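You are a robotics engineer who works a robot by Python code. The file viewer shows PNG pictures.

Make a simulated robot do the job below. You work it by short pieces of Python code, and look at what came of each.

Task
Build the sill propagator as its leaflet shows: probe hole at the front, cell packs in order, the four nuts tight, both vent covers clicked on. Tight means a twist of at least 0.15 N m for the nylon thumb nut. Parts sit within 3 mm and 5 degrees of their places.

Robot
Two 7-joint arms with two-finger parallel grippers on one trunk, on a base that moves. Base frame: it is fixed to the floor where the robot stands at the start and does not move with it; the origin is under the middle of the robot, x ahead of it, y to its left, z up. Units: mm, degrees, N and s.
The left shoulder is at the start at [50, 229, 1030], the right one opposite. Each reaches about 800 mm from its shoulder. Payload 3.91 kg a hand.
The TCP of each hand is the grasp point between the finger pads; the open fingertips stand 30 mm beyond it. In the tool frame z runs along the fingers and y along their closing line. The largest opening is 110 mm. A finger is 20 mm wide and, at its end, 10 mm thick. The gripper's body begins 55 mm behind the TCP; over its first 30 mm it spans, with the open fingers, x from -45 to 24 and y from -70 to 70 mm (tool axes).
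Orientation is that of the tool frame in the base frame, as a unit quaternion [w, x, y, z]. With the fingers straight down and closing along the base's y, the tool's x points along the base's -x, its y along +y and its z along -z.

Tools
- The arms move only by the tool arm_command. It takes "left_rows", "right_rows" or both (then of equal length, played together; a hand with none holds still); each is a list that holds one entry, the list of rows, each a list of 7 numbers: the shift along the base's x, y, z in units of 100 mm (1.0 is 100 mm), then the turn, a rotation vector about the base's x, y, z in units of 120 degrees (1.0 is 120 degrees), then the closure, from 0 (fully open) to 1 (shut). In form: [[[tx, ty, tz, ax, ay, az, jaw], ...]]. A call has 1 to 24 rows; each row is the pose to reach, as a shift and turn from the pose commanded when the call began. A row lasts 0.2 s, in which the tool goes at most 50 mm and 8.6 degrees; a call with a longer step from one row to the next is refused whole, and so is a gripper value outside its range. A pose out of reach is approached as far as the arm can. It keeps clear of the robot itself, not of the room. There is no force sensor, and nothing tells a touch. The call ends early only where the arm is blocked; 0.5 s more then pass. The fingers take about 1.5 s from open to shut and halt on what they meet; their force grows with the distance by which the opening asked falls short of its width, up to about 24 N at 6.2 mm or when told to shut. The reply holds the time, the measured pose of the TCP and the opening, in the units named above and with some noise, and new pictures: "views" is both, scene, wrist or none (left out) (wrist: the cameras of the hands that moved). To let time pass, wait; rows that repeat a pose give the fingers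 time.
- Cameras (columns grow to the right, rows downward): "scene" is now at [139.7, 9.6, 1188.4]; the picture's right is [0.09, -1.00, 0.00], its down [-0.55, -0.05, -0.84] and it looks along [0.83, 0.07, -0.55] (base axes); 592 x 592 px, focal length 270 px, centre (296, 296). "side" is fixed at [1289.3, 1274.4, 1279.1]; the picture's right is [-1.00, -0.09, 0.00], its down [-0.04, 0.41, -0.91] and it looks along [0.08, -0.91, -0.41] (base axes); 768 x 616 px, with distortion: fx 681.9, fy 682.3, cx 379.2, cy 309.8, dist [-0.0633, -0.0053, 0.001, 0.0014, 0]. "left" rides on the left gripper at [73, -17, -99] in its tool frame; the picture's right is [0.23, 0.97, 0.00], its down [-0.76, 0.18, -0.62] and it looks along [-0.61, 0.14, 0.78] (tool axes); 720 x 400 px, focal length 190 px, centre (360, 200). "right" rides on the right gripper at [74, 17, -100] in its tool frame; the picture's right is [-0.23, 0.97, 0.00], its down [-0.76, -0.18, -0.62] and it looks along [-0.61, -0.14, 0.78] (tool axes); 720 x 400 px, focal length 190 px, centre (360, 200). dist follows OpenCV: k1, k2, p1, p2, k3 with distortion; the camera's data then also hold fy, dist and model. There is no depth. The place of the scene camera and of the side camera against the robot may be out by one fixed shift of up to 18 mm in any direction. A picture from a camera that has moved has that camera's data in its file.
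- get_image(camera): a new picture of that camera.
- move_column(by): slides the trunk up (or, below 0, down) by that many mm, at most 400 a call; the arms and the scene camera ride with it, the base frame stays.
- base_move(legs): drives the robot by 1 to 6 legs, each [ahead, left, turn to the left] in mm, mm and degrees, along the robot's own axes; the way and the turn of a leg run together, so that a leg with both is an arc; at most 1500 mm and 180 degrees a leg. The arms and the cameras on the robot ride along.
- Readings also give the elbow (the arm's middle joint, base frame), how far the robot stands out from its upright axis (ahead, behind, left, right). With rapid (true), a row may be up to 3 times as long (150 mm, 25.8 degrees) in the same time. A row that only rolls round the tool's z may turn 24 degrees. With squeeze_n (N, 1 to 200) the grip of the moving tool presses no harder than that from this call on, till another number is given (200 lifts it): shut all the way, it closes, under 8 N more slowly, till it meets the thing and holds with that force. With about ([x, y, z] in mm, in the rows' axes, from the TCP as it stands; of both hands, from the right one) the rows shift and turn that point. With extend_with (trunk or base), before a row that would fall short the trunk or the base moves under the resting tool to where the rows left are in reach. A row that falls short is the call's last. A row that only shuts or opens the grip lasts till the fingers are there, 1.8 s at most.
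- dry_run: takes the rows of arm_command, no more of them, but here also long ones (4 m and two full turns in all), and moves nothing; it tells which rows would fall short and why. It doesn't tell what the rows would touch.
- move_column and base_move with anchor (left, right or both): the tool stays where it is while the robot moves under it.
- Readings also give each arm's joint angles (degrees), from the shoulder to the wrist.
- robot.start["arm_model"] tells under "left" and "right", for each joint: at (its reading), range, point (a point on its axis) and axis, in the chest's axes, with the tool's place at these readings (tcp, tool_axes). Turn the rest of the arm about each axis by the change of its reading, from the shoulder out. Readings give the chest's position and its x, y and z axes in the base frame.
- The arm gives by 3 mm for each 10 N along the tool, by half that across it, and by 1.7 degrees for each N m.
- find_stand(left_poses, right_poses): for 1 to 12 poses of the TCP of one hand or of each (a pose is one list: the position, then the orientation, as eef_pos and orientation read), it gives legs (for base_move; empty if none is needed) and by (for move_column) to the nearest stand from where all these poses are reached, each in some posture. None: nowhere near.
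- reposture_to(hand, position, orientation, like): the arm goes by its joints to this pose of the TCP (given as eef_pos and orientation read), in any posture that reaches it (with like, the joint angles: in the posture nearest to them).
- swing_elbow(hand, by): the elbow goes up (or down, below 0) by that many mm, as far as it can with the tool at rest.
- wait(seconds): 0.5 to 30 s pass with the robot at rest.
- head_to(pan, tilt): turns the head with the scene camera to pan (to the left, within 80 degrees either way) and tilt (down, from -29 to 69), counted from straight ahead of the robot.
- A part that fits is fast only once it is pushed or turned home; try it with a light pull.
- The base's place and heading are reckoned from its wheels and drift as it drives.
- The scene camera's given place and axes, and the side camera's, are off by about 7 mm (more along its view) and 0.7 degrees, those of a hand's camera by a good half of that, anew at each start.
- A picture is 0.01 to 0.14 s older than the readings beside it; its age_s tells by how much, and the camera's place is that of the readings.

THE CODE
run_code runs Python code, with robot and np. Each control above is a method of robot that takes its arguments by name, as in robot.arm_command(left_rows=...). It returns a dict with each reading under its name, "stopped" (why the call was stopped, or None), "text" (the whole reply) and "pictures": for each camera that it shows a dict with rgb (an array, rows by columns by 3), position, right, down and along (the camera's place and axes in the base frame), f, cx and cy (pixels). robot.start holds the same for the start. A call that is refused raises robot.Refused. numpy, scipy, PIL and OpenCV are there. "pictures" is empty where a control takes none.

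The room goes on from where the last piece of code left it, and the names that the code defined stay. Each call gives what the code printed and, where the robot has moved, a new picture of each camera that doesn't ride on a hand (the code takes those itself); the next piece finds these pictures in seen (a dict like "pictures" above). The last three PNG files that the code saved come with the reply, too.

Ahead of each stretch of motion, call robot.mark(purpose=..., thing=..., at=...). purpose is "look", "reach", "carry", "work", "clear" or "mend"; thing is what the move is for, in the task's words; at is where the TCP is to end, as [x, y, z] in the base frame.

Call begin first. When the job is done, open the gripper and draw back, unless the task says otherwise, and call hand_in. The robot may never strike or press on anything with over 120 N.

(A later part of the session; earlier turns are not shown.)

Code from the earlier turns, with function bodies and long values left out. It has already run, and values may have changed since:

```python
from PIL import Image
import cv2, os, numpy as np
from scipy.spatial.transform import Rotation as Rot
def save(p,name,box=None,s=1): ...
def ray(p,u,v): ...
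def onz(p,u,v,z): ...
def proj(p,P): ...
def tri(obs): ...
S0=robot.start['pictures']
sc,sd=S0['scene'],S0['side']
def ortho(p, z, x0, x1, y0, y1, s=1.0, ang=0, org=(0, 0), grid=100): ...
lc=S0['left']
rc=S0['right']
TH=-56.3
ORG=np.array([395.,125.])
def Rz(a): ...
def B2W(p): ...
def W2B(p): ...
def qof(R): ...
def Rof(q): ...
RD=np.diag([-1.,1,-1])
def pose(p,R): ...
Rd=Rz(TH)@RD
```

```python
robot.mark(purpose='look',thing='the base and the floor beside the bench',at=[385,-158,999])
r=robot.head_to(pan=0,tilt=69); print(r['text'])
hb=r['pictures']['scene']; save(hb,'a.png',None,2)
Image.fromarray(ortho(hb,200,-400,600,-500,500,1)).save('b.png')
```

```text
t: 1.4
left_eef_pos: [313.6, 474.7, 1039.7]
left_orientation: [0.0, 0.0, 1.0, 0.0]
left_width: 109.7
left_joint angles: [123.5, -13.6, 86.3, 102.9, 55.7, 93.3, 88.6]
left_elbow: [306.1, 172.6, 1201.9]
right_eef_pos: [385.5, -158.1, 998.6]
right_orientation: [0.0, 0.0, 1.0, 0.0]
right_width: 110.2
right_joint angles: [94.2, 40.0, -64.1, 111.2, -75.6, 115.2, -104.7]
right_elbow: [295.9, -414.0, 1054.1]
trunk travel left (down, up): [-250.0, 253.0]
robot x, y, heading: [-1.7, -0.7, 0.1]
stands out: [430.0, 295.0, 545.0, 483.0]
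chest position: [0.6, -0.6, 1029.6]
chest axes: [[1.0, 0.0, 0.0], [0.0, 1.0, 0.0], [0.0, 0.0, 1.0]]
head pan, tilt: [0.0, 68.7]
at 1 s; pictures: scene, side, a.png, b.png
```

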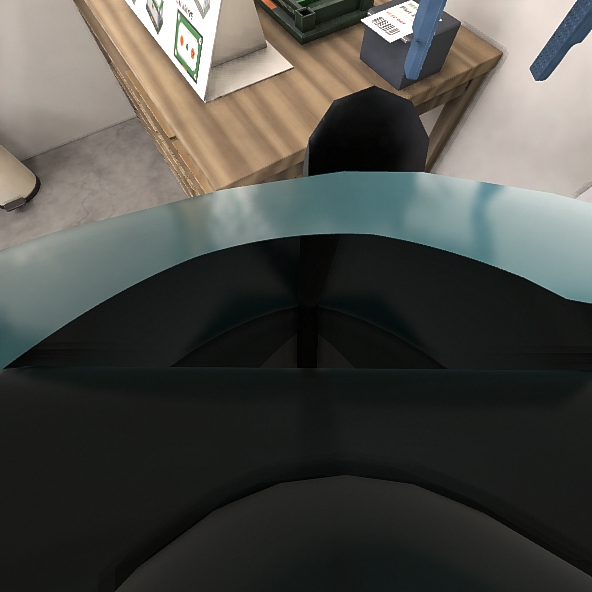

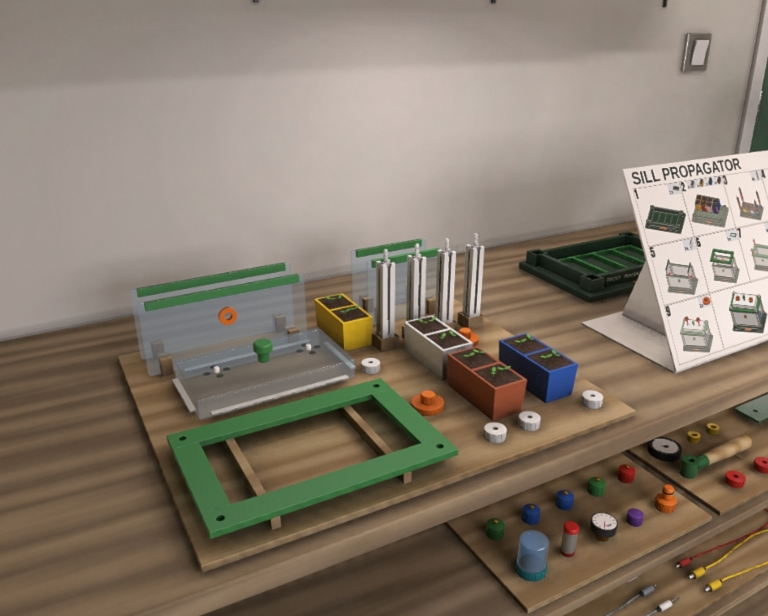

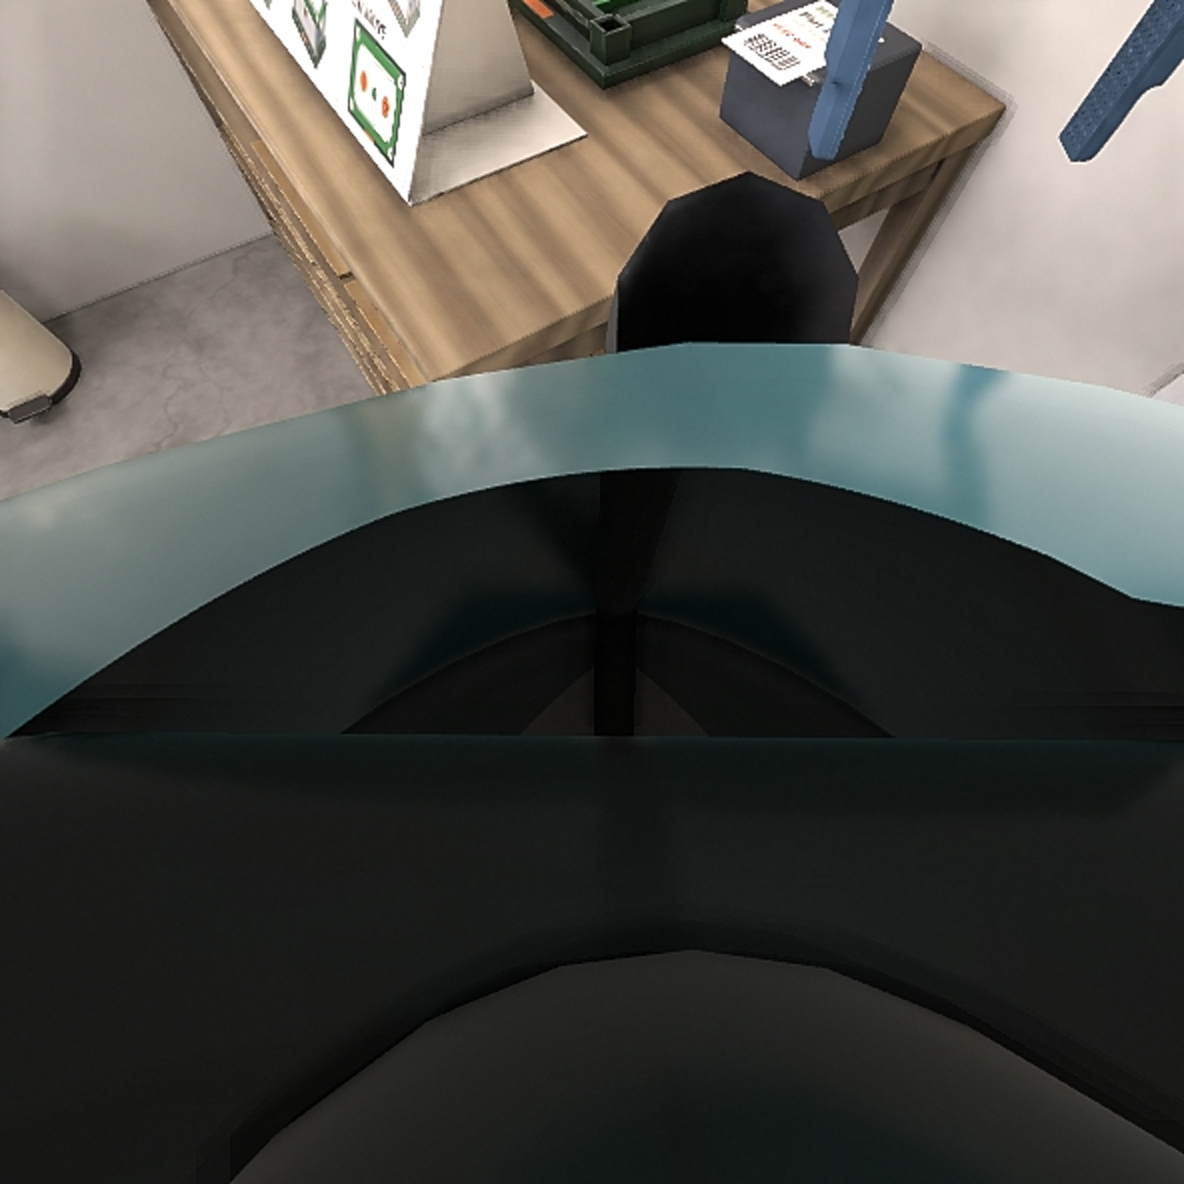

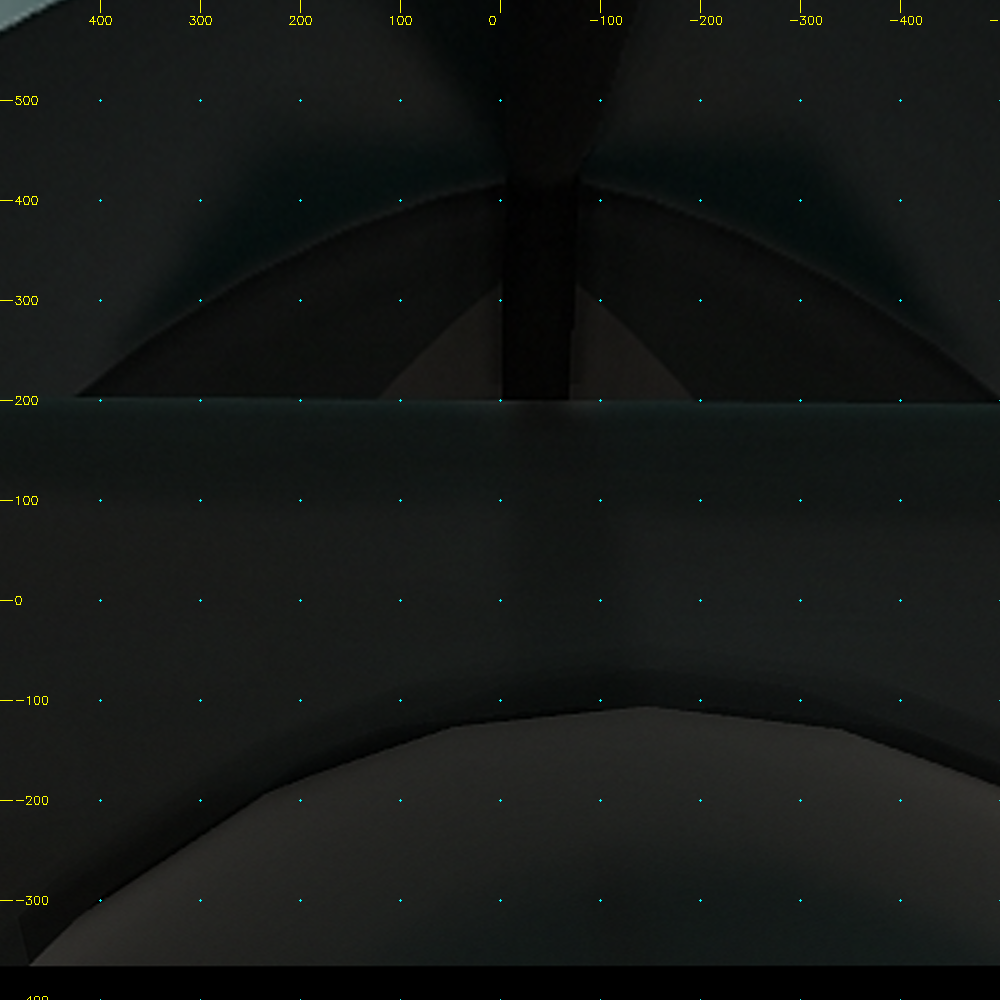

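```python
save(lc,'a.png',(180,0,420,80),6); save(rc,'b.png',(220,0,460,80),6)
print(hb['position'],hb['along'])
for z in (0,100,200,300,400,600):
    print(z,[onz(lc,u,0,z) for u in (100,230,280,400)],[onz(rc,u,0,z) for u in (200,330,352,450,600)])
```

```text
[  94.7    0.  1132.1] [ 0.4  0.  -0.9]
0 [array([ 332.8, -631.4,    0. ]), array([ 209.9, -105.5,    0. ]), array([162.6,  96.9,   0. ]), array([ 48.9, 583.3,   0. ])] [array([  18.9, -733.2,    0. ]), array([ 137.2, -224.8,    0. ]), array([ 157.2, -138.7,    0. ]), array([246.3, 244.7,   0. ]), array([382.9, 831.7,   0. ])]
100 [array([ 324.7, -536. ,  100. ]), array([212.6, -56.3, 100. ]), array([169.4, 128.4, 100. ]), array([ 65.7, 572. , 100. ])] [array([  45.6, -679.4,  100. ]), array([ 153.1, -217.2,  100. ]), array([ 171.2, -139. ,  100. ]), array([252.3, 209.5, 100. ]), array([376.4, 743.1, 100. ])]
200 [array([ 316.6, -440.6,  200. ]), array([215.3,  -7.1, 200. ]), array([176.3, 159.8, 200. ]), array([ 82.6, 560.8, 200. ])] [array([  72.2, -625.6,  200. ]), array([ 168.9, -209.7,  200. ]), array([ 185.3, -139.3,  200. ]), array([258.3, 174.3, 200. ]), array([369.9, 654.5, 200. ])]
300 [array([ 308.5, -345.2,  300. ]), array([218. ,  42.2, 300. ]), array([183.1, 191.3, 300. ]), array([ 99.4, 549.5, 300. ])] [array([  98.9, -571.8,  300. ]), array([ 184.8, -202.2,  300. ]), array([ 199.4, -139.6,  300. ]), array([264.2, 139.1, 300. ]), array([363.5, 565.8, 300. ])]
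400 [array([ 300.4, -249.7,  400. ]), array([220.7,  91.4, 400. ]), array([190. , 222.8, 400. ]), array([116.2, 538.3, 400. ])] [array([ 125.5, -518. ,  400. ]), array([ 200.7, -194.7,  400. ]), array([ 213.5, -140. ,  400. ]), array([270.2, 103.9, 400. ]), array([357. , 477.2, 400. ])]
600 [array([284.2, -58.9, 600. ]), array([226.1, 189.9, 600. ]), array([203.7, 285.7, 600. ]), array([149.9, 515.8, 600. ])] [array([ 178.9, -410.4,  600. ]), array([ 232.5, -179.6,  600. ]), array([ 241.6, -140.6,  600. ]), array([282.1,  33.5, 600. ]), array([344.1, 299.9, 600. ])]
at 1 s; pictures: a.png, b.png
```

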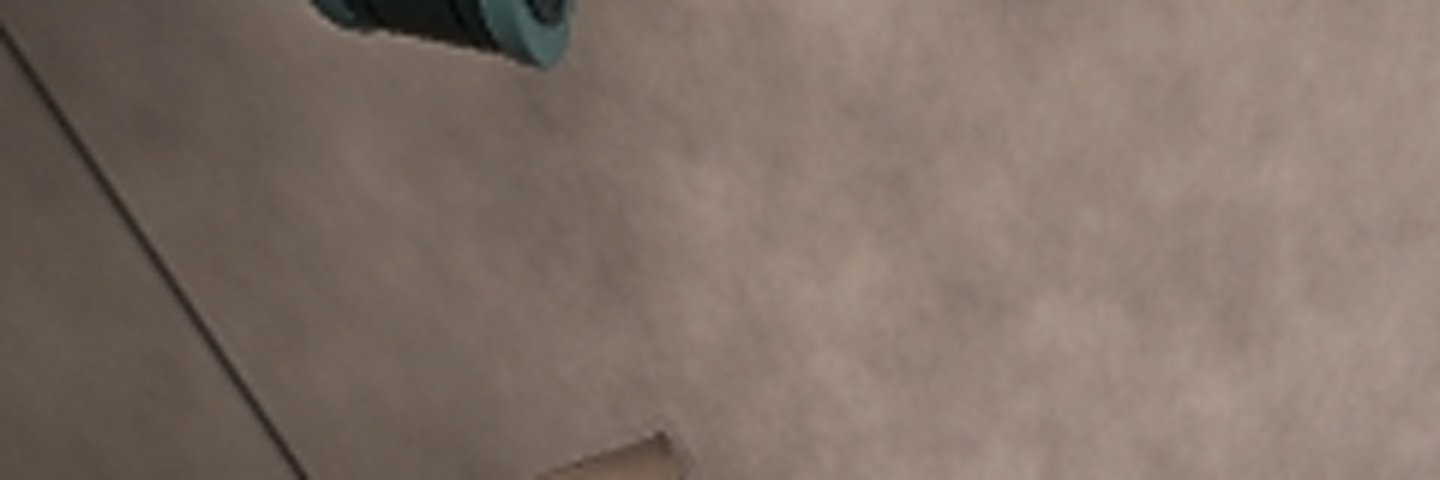

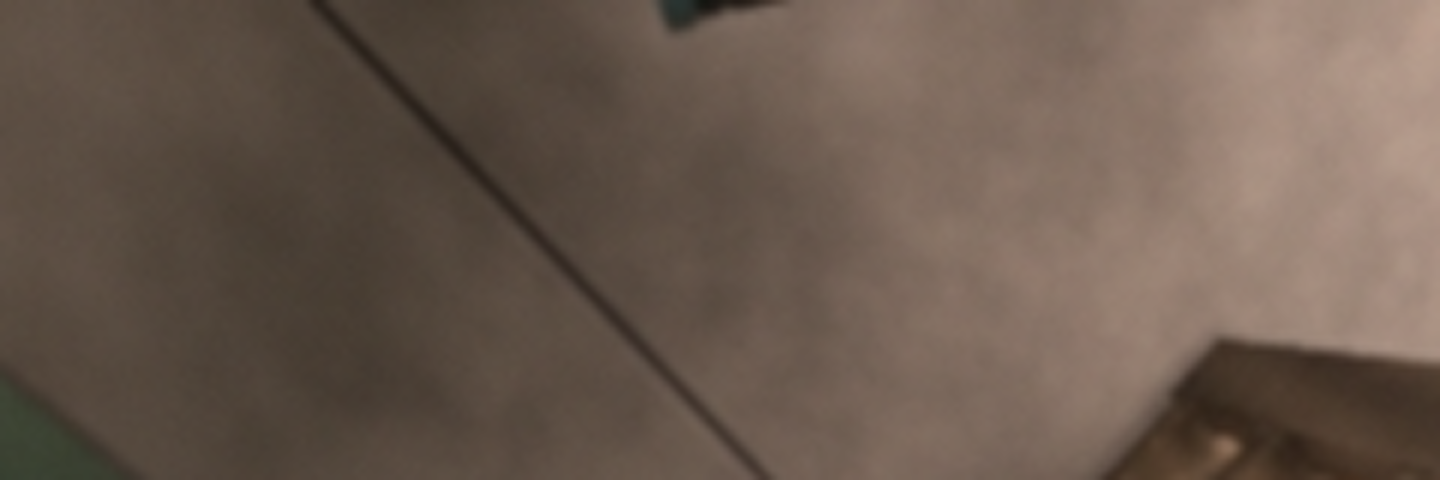

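```python
def avg(cam,n=6):
    ps=[robot.get_image(camera=cam)['pictures'][cam] for i in range(n)]
    p=dict(ps[-1]); p['rgbf']=np.mean([q['rgb'].astype(np.float32) for q in ps],0); p['rgb']=np.clip(p['rgbf']+.5,0,255).astype(np.uint8)
    for k in ('position','right','down','along'): p[k]=np.mean([q[k] for q in ps],0)
    return p
import time; t0=time.time()
SD0=avg('side',12); print(time.time()-t0)
def plane(p,O,U,V,w,h,s):
    a,b=np.meshgrid(np.arange(0,w,1/s),np.arange(0,h,1/s))
    P=np.array(O)+a[...,None]*np.array(U)+b[...,None]*np.array(V)
    uv=proj(p,P.reshape(-1,3)).astype(np.float32).reshape(a.shape+(2,))
    return cv2.remap(np.ascontiguousarray(p['rgb']),uv[...,0],uv[...,1],cv2.INTER_LANCZOS4)
TL=np.array([1025,273.2,1070.7]);BL=np.array([945.6,403.3,809.3]);U=Rz(TH)@[0,-1,0];V=(BL-TL)/np.linalg.norm(BL-TL)
Image.fromarray(plane(SD0,TL-10*U-10*V,U,V,300,320,4)).save('a.png')
Image.fromarray(plane(sc,TL-10*U-10*V,U,V,450,320,3)).save('b.png')
print(W2B(TL),W2B(BL))
```

```text
10.143454551696777
[ 226.3  606.4 1070.7] [ 74.  612.5 809.3]
at 1 s; pictures: a.png, b.png
```

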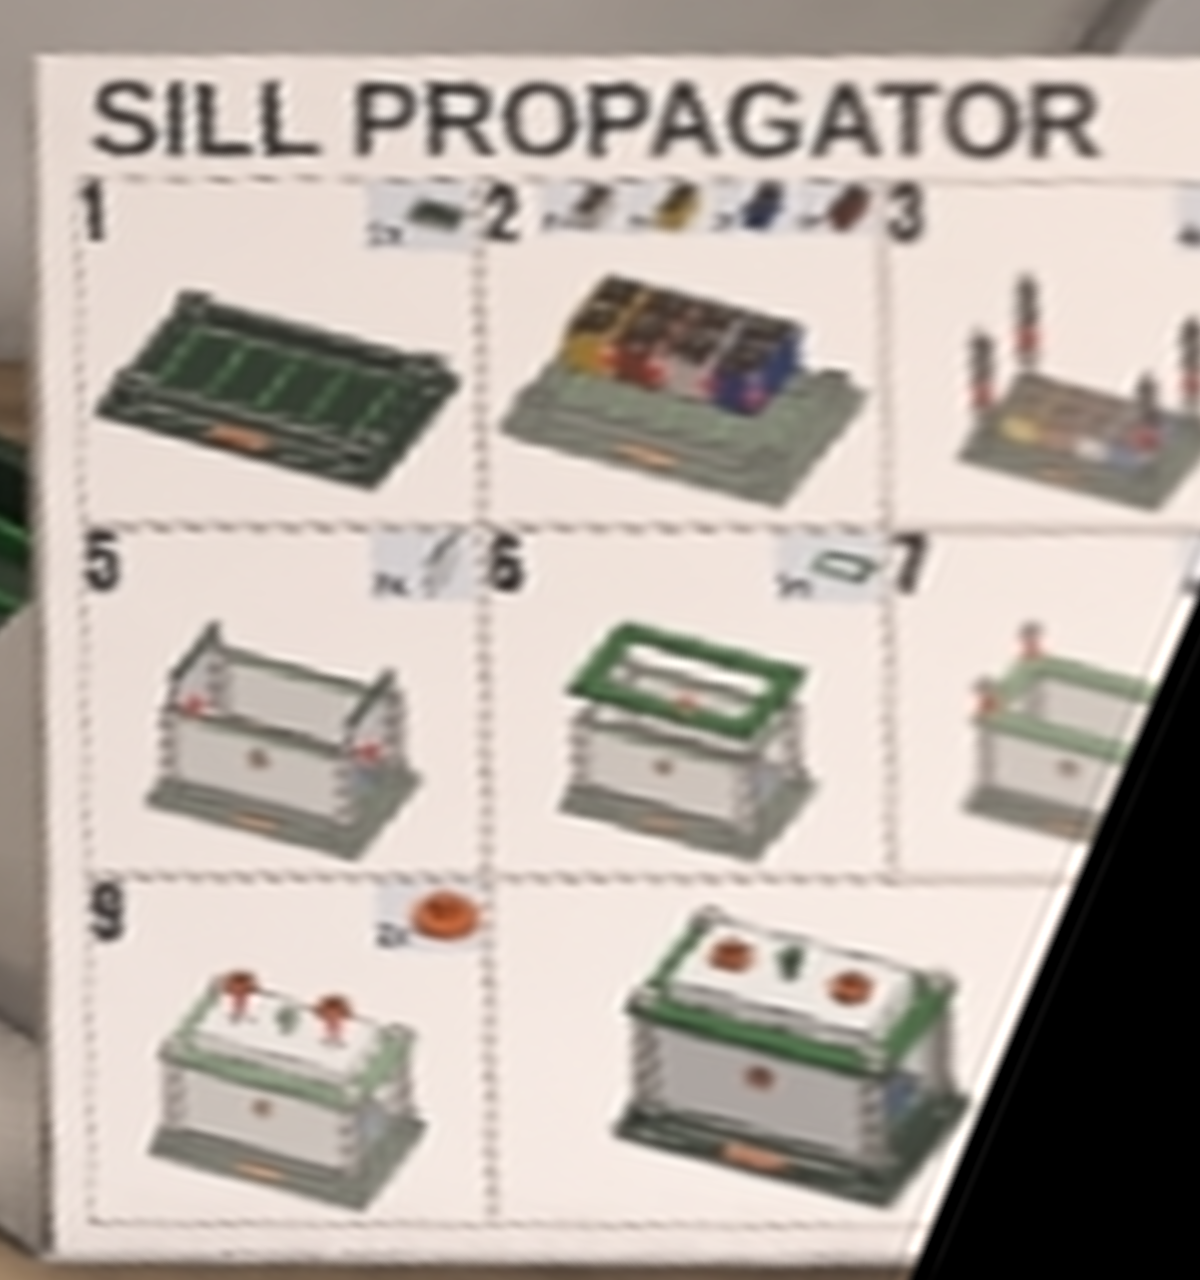

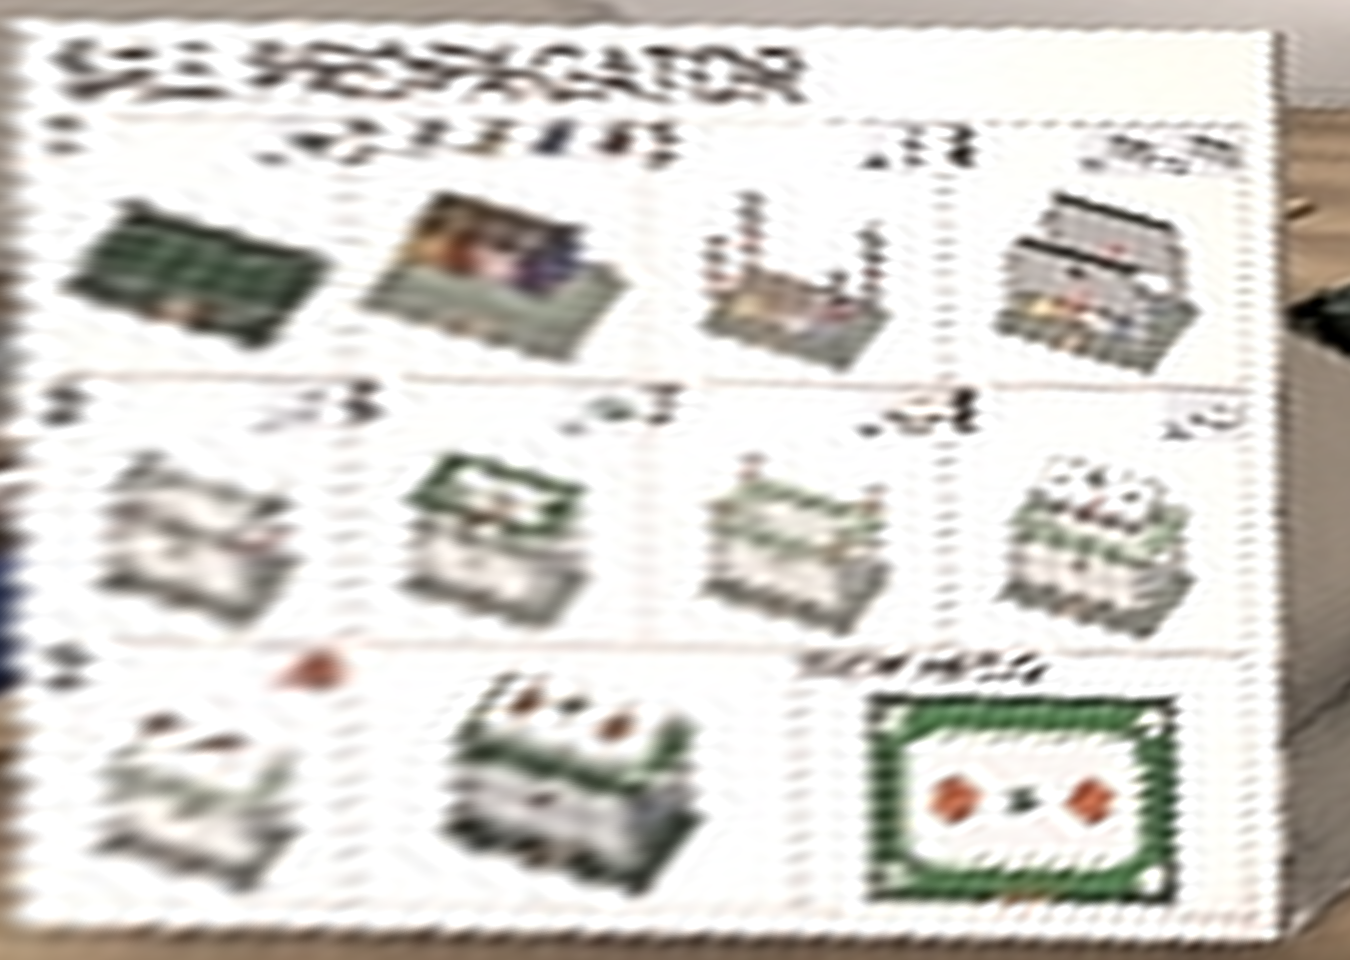

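```python
print(os.cpu_count())
from scipy.optimize import least_squares
AM=robot.start['arm_model']
def fk(hand,q,allj=False):
    m=AM[hand]; R=np.eye(3); t=np.zeros(3); pts=[]; axs=[]
    for i in range(7):
        a=np.array(m['axis'][i]); a=a/np.linalg.norm(a); p=np.array(m['point'][i])
        pts.append(R@p+t); axs.append(R@a)
        Ri=Rot.from_rotvec(a*np.radians(q[i]-m['at'][i])).as_matrix()
        t=R@(p-Ri@p)+t; R=R@Ri
    P=R@np.array(m['tcp'])+t; Rt=R@np.array(m['tool_axes']).T
    return (P,Rt,np.array(pts),np.array(axs)) if allj else (P,Rt)
for hand in ('right','left'):
    P,R,pts,axs=fk(hand,[0]*7,True); print(P);print(R);print(pts);print(axs)
for j4 in (2,10,15,20,30,45,60,90,120,144):
    P,R,pts,axs=fk('right',[0,0,0,j4,0,0,0],True); print(j4,np.linalg.norm(pts[5]-pts[1]))
# shelf above bench
print('shelf', [W2B(onz(sc,u,v,z)) for u,v in [(217,68)] for z in (1400,1500,1600)])
def onX(p,u,v,X):
    o,d=ray(p,u,v); ob=W2B(o); db=Rz(TH).T@d; return ob+db*(X-ob[0])/db[0]
for u,v in [(378,76),(381,38),(301,88),(301,62),(569,46),(260,94)]: print(onX(sc,u,v,635))
for u,v in [(256,3),(493,3),(665,6)]: print(onX(sd,u,v,635))
```

```text
2
[  50. -229. -800.]
[[-1. -0.  0.]
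 [-0.  1.  0.]
 [-0.  0. -1.]]
[[  50.  -164.6    0. ]
 [  50.  -229.     0. ]
 [  50.  -229.   -93. ]
 [  70.  -229.  -310. ]
 [  50.  -229.  -406.1]
 [  50.  -229.  -610. ]
 [  50.  -229.  -665. ]]
[[ 0. -1.  0.]
 [-1.  0.  0.]
 [-0.  0. -1.]
 [ 0. -1. -0.]
 [-0. -0. -1.]
 [-0. -1. -0.]
 [ 0.  0. -1.]]
[  49.9  229.  -800. ]
[[-1.  0.  0.]
 [ 0.  1. -0.]
 [-0. -0. -1.]]
[[  50.   164.6    0. ]
 [  50.   229.     0. ]
 [  50.   229.   -93. ]
 [  69.9  228.9 -310. ]
 [  49.9  229.  -406. ]
 [  49.9  228.9 -610. ]
 [  49.9  229.  -665. ]]
[[ 0. -1.  0.]
 [ 1.  0. -0.]
 [-0.  0.  1.]
 [-0. -1.  0.]
 [-0.  0.  1.]
 [-0. -1.  0.]
 [-0.  0.  1.]]
2 610.5704953705325
10 611.1296522705774
15 609.9671632320835
20 607.6438852333627
30 599.534870130901
45 578.8473948969065
60 548.2590465221214
90 459.6365146898433
120 339.71917463594815
144 226.71653915413376
shelf [array([ 453.3, 1460.4, 1400. ]), array([ 689.1, 2281.3, 1500. ]), array([ 925. , 3102.1, 1600. ])]
[ 635.   479.4 1289.6]
[ 635.   487.  1370.6]
[ 635.   924.4 1291.6]
[ 635.   926.  1372.2]
[ 635.   32. 1288.]
[ 635.  1358.2 1295.1]
[ 635.  1000.6 1289.2]
[ 635.   543.1 1290.4]
[ 635.    75.1 1292.5]
at 1 s; pictures: none, as the robot has not moved
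```

```python
np.set_printoptions(precision=4,suppress=True,linewidth=170)
for i in range(3):
    t0=time.time(); p=robot.get_image(camera='right')['pictures']['right']; print({k:v for k,v in p.items() if k!='rgb'},time.time()-t0)
print({k:v for k,v in r.items() if k not in('pictures','text')})
d=robot.dry_run(left_rows=[[[0,0,0,0,0,-0.75,0]]]); print(d)
np.set_printoptions(precision=1,suppress=True,linewidth=170)
```

```text
{'position': array([ 311.8, -142.1, 1098.7]), 'right': array([0.2266, 0.974 , 0.0004]), 'down': array([ 0.7615, -0.1774,  0.6234]), 'along': array([ 0.6072, -0.141 , -0.7819]), 'f': 190.4, 'cx': 360.0, 'cy': 200.0, 'age_s': 0.043} 1.393655776977539
{'position': array([ 311.8, -142.1, 1098.7]), 'right': array([0.2266, 0.974 , 0.0004]), 'down': array([ 0.7615, -0.1774,  0.6234]), 'along': array([ 0.6072, -0.141 , -0.7819]), 'f': 190.4, 'cx': 360.0, 'cy': 200.0, 'age_s': 0.043} 0.9803202152252197
{'position': array([ 311.8, -142.1, 1098.7]), 'right': array([0.2266, 0.974 , 0.0004]), 'down': array([ 0.7615, -0.1774,  0.6234]), 'along': array([ 0.6072, -0.141 , -0.7819]), 'f': 190.4, 'cx': 360.0, 'cy': 200.0, 'age_s': 0.043} 1.0264179706573486
{'stopped': None, 't': 1.4, 'left_eef_pos': [313.6, 474.7, 1039.7], 'left_orientation': [0.0, 0.0, 1.0, 0.0], 'left_width': 109.7, 'left_joint angles': [123.5, -13.6, 86.3, 102.9, 55.7, 93.3, 88.6], 'left_elbow': [306.1, 172.6, 1201.9], 'right_eef_pos': [385.5, -158.1, 998.6], 'right_orientation': [0.0, 0.0, 1.0, 0.0], 'right_width': 110.2, 'right_joint angles': [94.2, 40.0, -64.1, 111.2, -75.6, 115.2, -104.7], 'right_elbow': [295.9, -414.0, 1054.1], 'trunk travel left (down, up)': [-250.0, 253.0], 'robot x, y, heading': [-1.7, -0.7, 0.1], 'stands out': [430.0, 295.0, 545.0, 483.0], 'chest position': [0.6, -0.6,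 1029.6], 'chest axes': [[1.0, 0.0, 0.0], [0.0, 1.0, 0.0], [0.0, 0.0, 1.0]], 'head pan, tilt': [0.0, 68.7]}
{'stopped': None, 'text': 'every row is in reach', 'every row is in reach': '', 'pictures': {}}
at 1 s; pictures: scene, side
```

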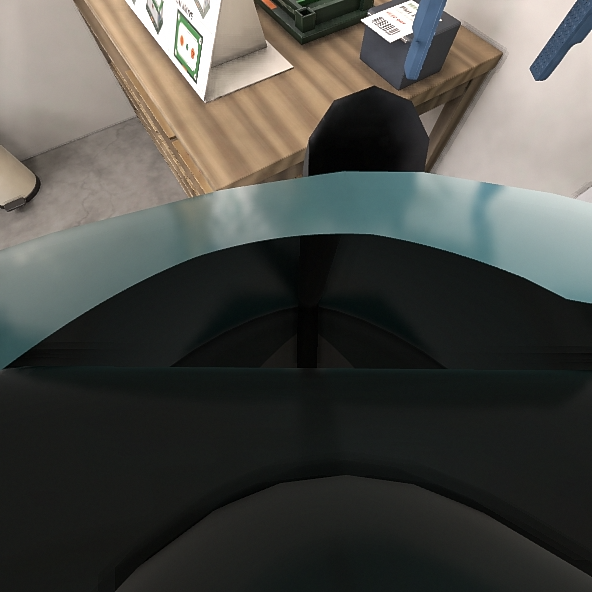

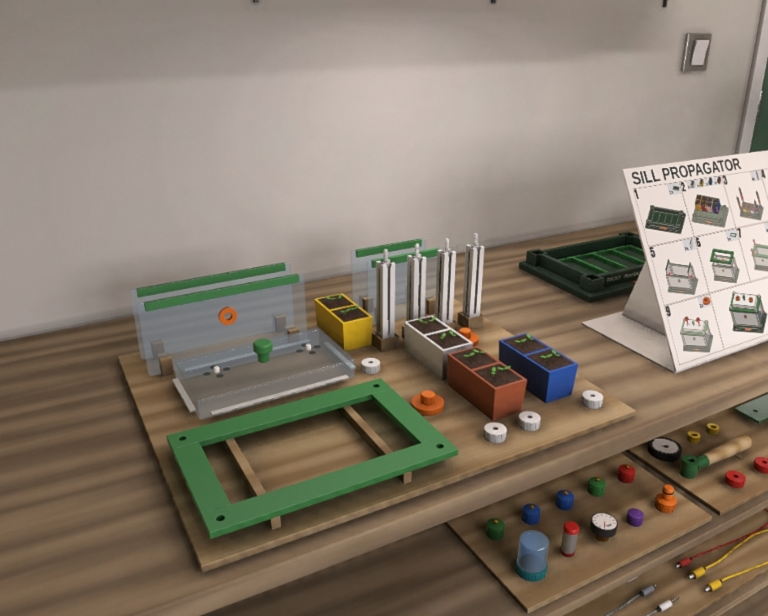

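```python
robot.mark(purpose='look',thing='the base and its gap to the bench',at=[314,475,1040])
rows=[[0,0,0,0,0,-a/120,0] for a in (12,32,54,76,92,100)]
r=robot.arm_command(left_rows=[rows],views='wrist'); print(r['text'])
LB=r['pictures']['left']; save(LB,'a.png',None,2)
Image.fromarray(ortho(LB,0,-500,600,-500,500,1)).save('b.png')
```

```text
t: 3.0
left_eef_pos: [313.7, 474.2, 1037.7]
left_orientation: [0.001, 0.767, 0.642, -0.002]
left_width: 109.7
left_joint angles: [140.2, -12.0, 103.9, 102.8, 41.8, 80.7, -0.3]
left_elbow: [251.2, 184.2, 1264.0]
right_eef_pos: [385.5, -158.2, 998.6]
right_orientation: [0.0, 0.0, 1.0, 0.0]
right_width: 110.2
right_joint angles: [94.2, 40.0, -64.1, 111.2, -75.6, 115.2, -104.7]
right_elbow: [295.9, -414.0, 1054.1]
left joints allow a turn about the tool's z of: [200.0, -190.0]
trunk travel left (down, up): [-250.0, 253.0]
robot x, y, heading: [-1.7, -0.7, 0.1]
stands out: [430.0, 295.0, 576.0, 483.0]
chest position: [0.5, -0.7, 1029.5]
chest axes: [[1.0, 0.0, 0.0001], [0.0, 1.0, 0.0001], [-0.0001, -0.0001, 1.0]]
head pan, tilt: [0.0, 68.8]
at 3 s; pictures: scene, side, a.png, b.png
```

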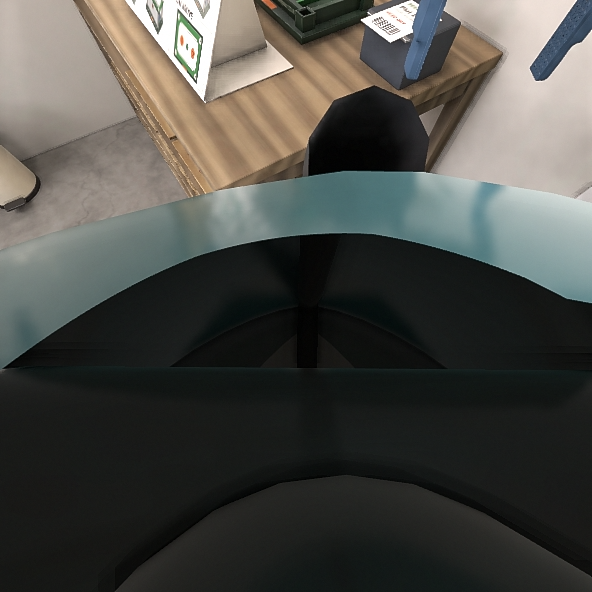

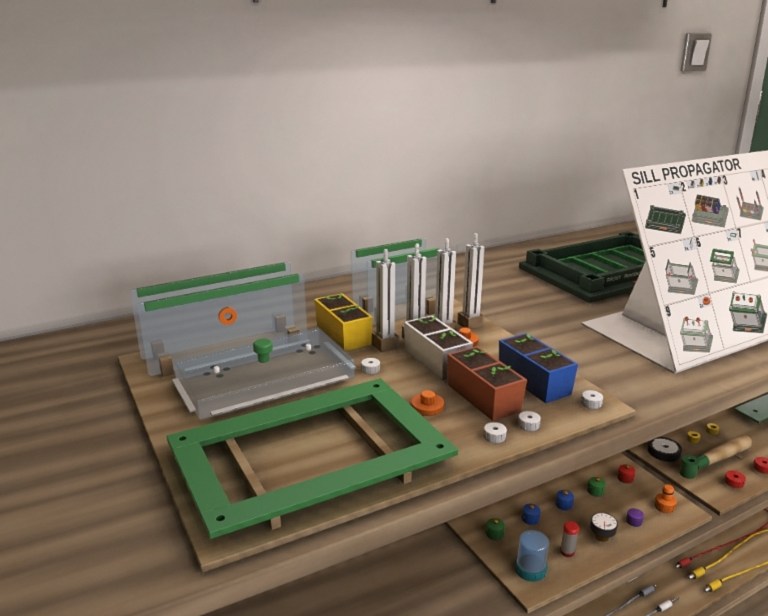

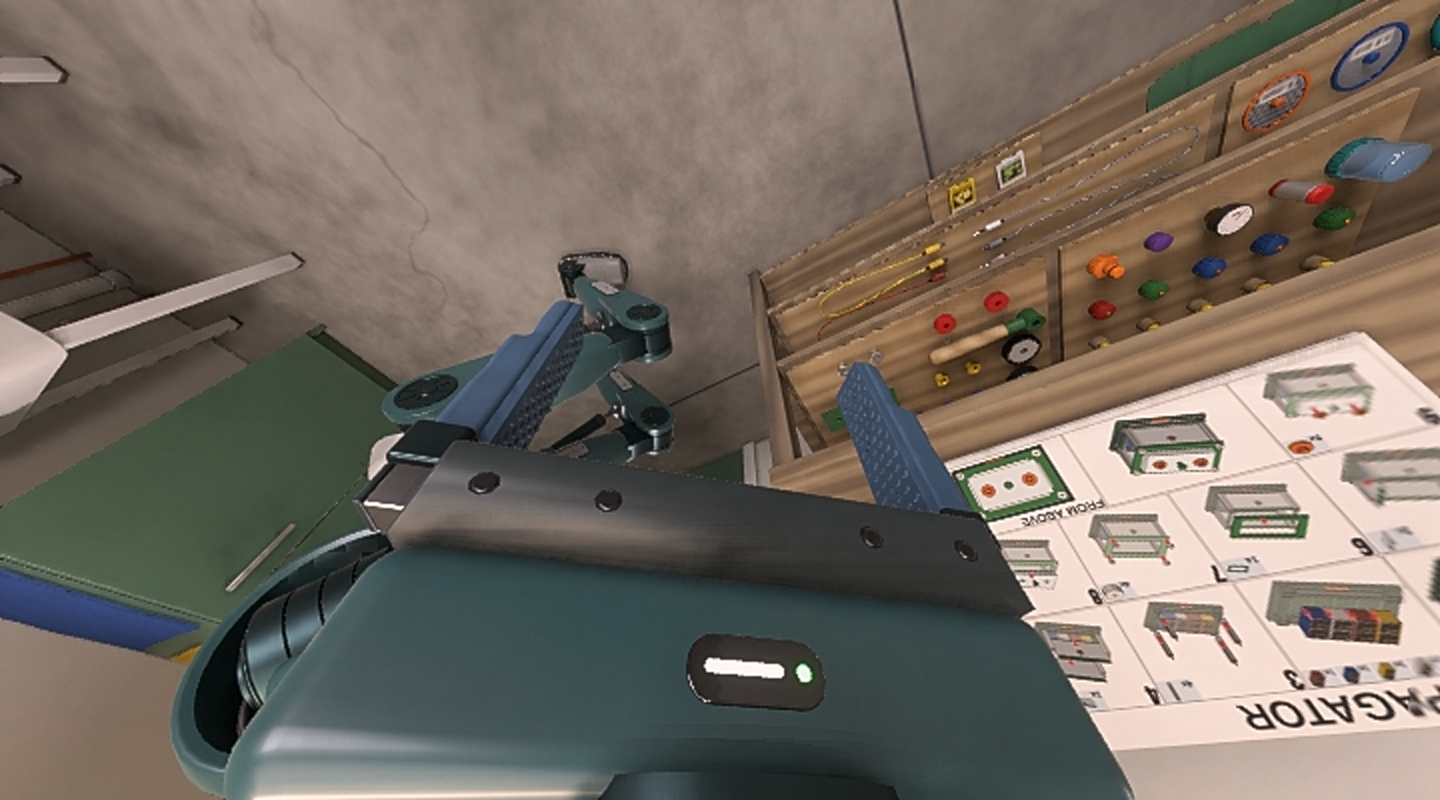

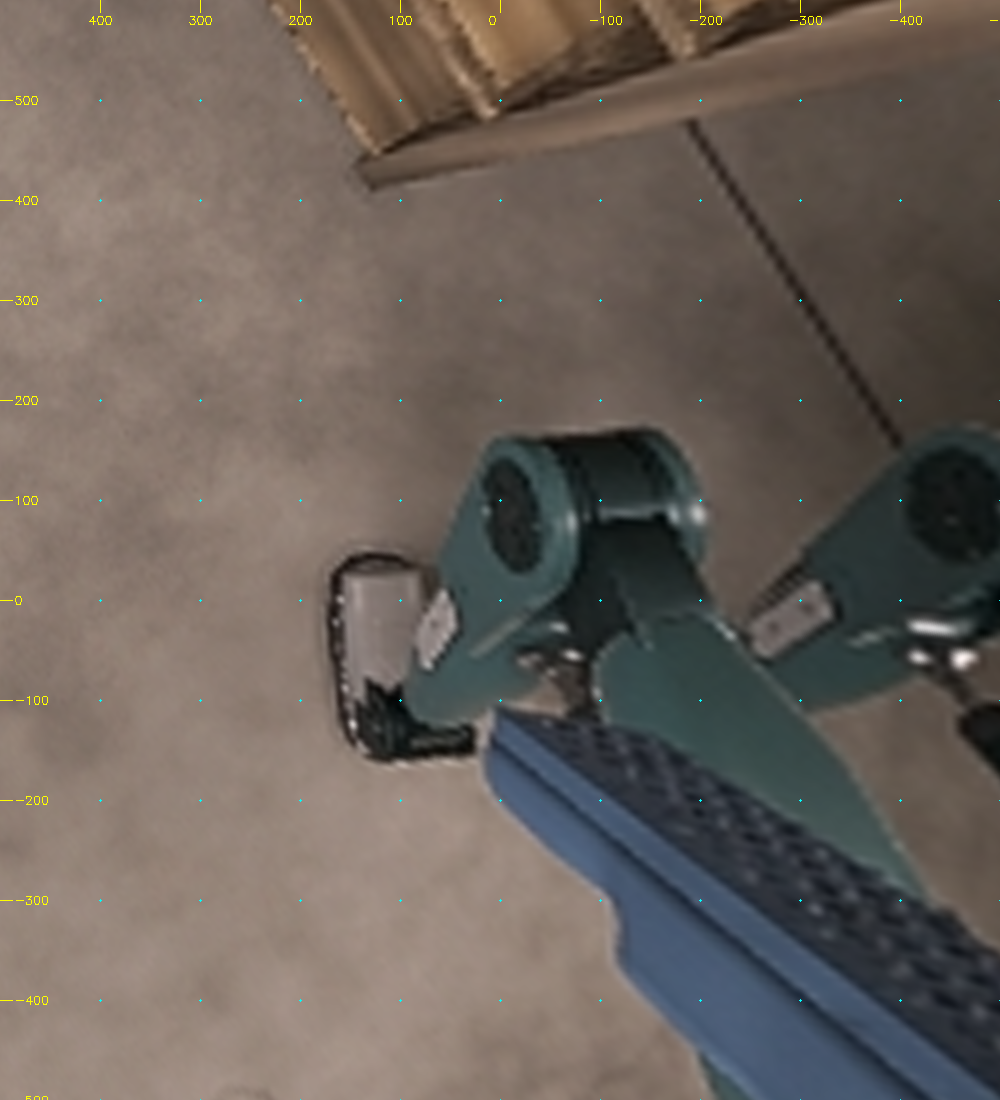

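```python
Image.fromarray(plane(LB,TL-10*U-10*V,U,V,450,320,3)).save('c.png')
robot.mark(purpose='reach',thing='yellow cell pack',at=[314,475,1260])
r=robot.move_column(by=220); print(r['text'])
LB2=avg('left',2); save(LB2,'a.png',(100,80,460,300),4)
```

```text
t: 6.1
left_eef_pos: [312.9, 473.0, 1257.0]
left_orientation: [0.001, 0.764, 0.645, -0.002]
left_width: 109.7
left_joint angles: [140.8, -11.9, 104.6, 102.9, 41.3, 80.2, 0.4]
left_elbow: [251.1, 183.6, 1485.4]
right_eef_pos: [386.3, -159.0, 1218.0]
right_orientation: [0.0, 0.0, 1.0, 0.0]
right_width: 110.2
right_joint angles: [94.1, 40.0, -64.2, 111.4, -75.7, 115.0, -104.7]
right_elbow: [298.0, -414.9, 1279.7]
trunk travel left (down, up): [-470.0, 33.0]
robot x, y, heading: [-1.7, -0.7, 0.1]
stands out: [430.0, 295.0, 576.0, 483.0]
chest position: [-0.1, 0.0, 1250.0]
chest axes: [[1.0, 0.0, -0.0001], [0.0, 1.0, 0.0], [0.0001, 0.0, 1.0]]
head pan, tilt: [0.0, 68.7]
at 6 s; pictures: scene, side, c.png, a.png
```

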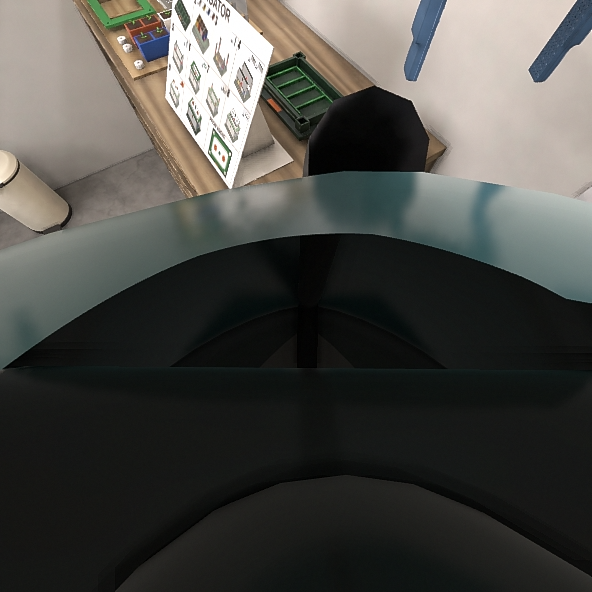

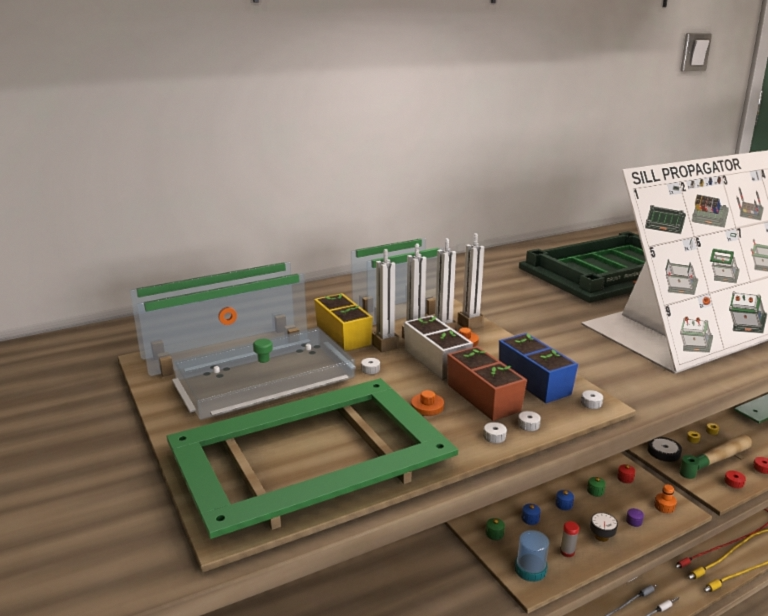

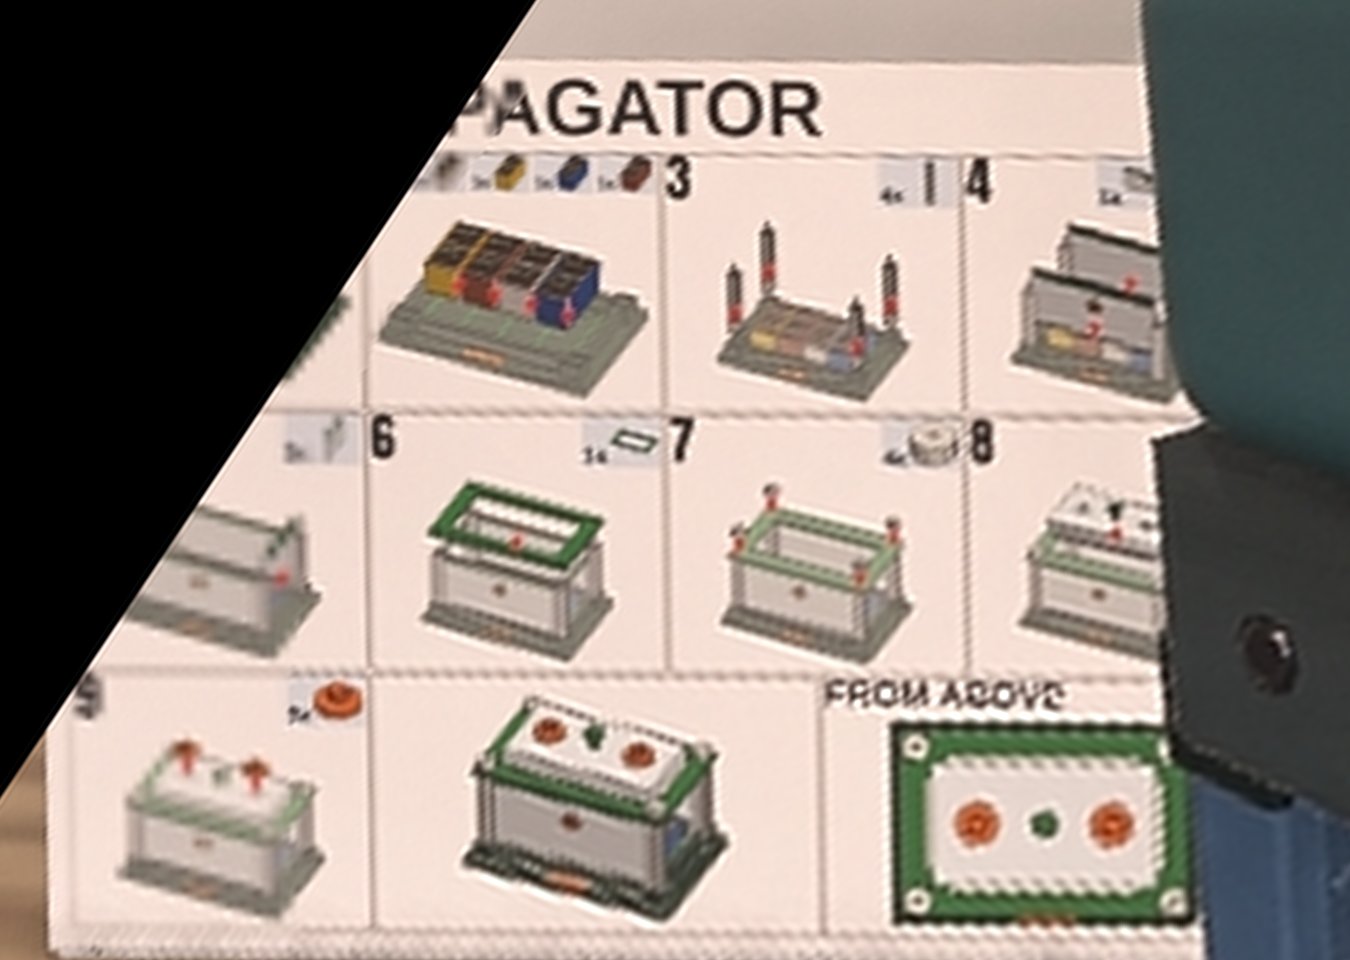

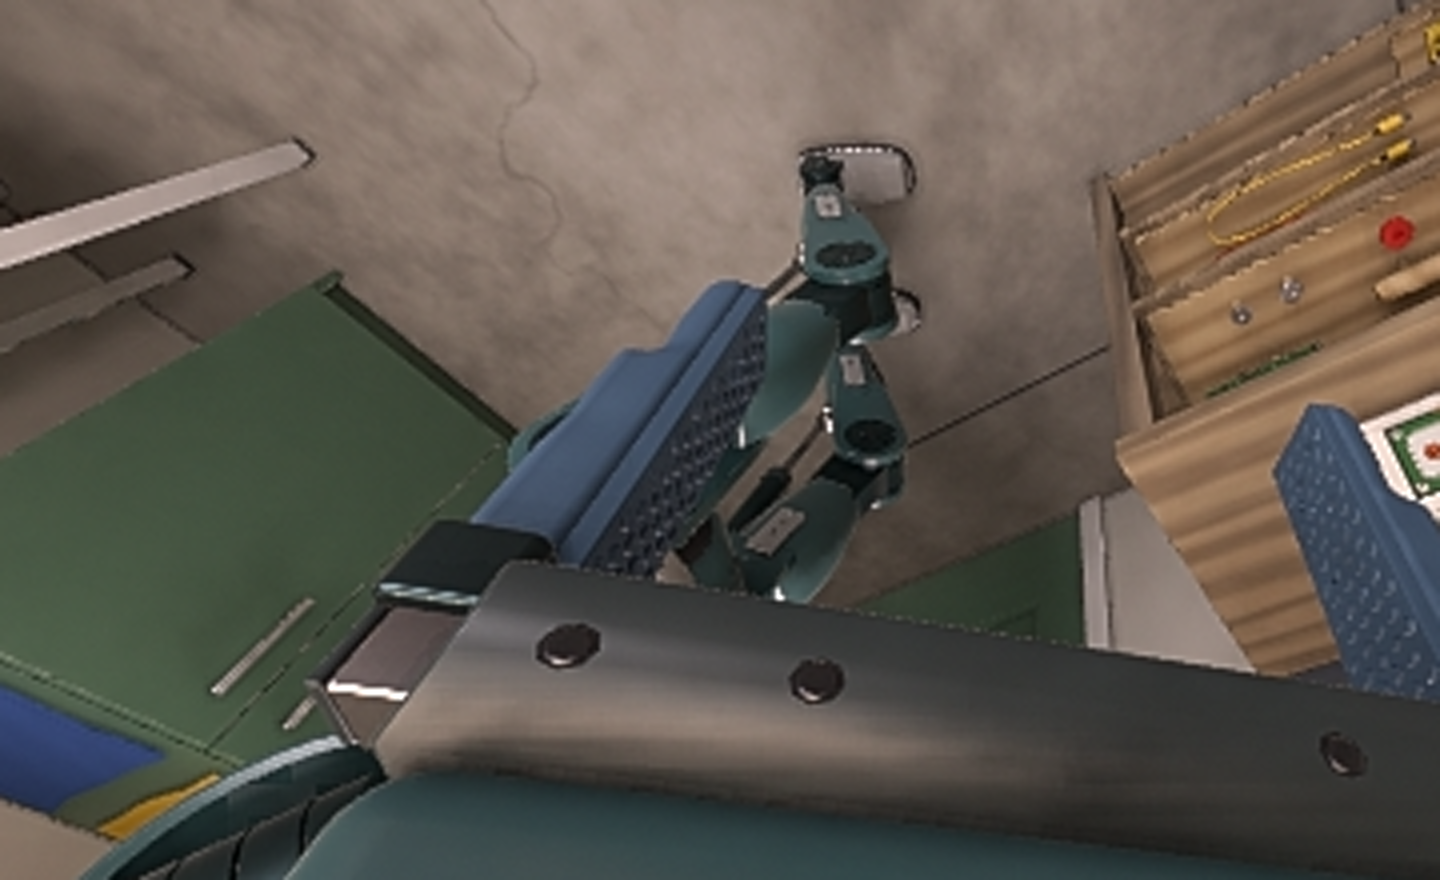

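```python
def ony(p,u,v,y):
    o,d=ray(p,u,v); return o+d*(y-o[1])/d[1]
for nm,p,(u,v) in [('Lknee disc',LB2,(311.75,143.75)),('Lknee front',LB2,(322.5,146)),('Lknee0 disc',LB,(323,156)),('Lknee0 front',LB,(334.5,158)),('hip0',LB,(215,197)),('hip0 rear',LB,(191,205)),('hip rear',LB2,(227.5,192.5))]:
    print(nm,[ony(p,u,v,y) for y in (160,180,200,220,250)])
print('Rknee',[ony(LB2,317.5,189.25,y) for y in (-40,-60,-80)],[ony(LB,327,208,y) for y in (-40,-60,-80)])
for u,v in [(152,131),(32,35),(8,88),(120,161),(163,164),(197,191)]: print('obst',W2B(onz(LB,u,v,0)))
print('bench leg',W2B(onz(LB,378,136,0)),'top corner',W2B(onz(LB2,379.5,190.5,808)))
```

```text
Lknee disc [array([ 89.9, 160. , 448.6]), array([101.3, 180. , 495.6]), array([112.8, 200. , 542.6]), array([124.2, 220. , 589.6]), array([141.3, 250. , 660.1])]
Lknee front [array([146. , 160. , 468.2]), array([154.5, 180. , 514.1]), array([163. , 200. , 560.1]), array([171.5, 220. , 606.1]), array([184.3, 250. , 675.1])]
Lknee0 disc [array([161.1, 160. , 351.6]), array([168.7, 180. , 392.2]), array([176.4, 200. , 432.8]), array([184.1, 220. , 473.3]), array([195.6, 250. , 534.2])]
Lknee0 front [array([213.9, 160. , 365.6]), array([218.8, 180. , 405.4]), array([223.8, 200. , 445.3]), array([228.7, 220. , 485.1]), array([236.2, 250. , 544.9])]
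hip0 [array([-125. ,  160. ,  670.8]), array([-102.5,  180. ,  694.9]), array([-80.1, 200. , 719. ]), array([-57.6, 220. , 743.1]), array([-24. , 250. , 779.3])]
hip0 rear [array([-169.8,  160. ,  712.4]), array([-145. ,  180. ,  734.3]), array([-120.3,  200. ,  756.3]), array([-95.5, 220. , 778.3]), array([-58.4, 250. , 811.2])]
hip rear [array([-93.3, 160. , 869. ]), array([-72.4, 180. , 894.2]), array([-51.5, 200. , 919.5]), array([-30.6, 220. , 944.7]), array([  0.7, 250. , 982.6])]
Rknee [array([120.6, -40. , 553.4]), array([114.1, -60. , 526. ]), array([107.6, -80. , 498.6])] [array([184.7, -40. , 474.7]), array([180.5, -60. , 452.1]), array([176.2, -80. , 429.5])]
obst [ -700.  -1106.3     0. ]
obst [-1200.2 -1100.1     0. ]
obst [-1200.6 -1512.1     0. ]
obst [ -708.  -1506.9     0. ]
obst [ -550.7 -1284.3     0. ]
obst [ -303.9 -1304.9     0. ]
bench leg [13.3 39.4  0. ] top corner [-21.   20.5 808. ]
at 6 s; pictures: none, as the robot has not moved
```

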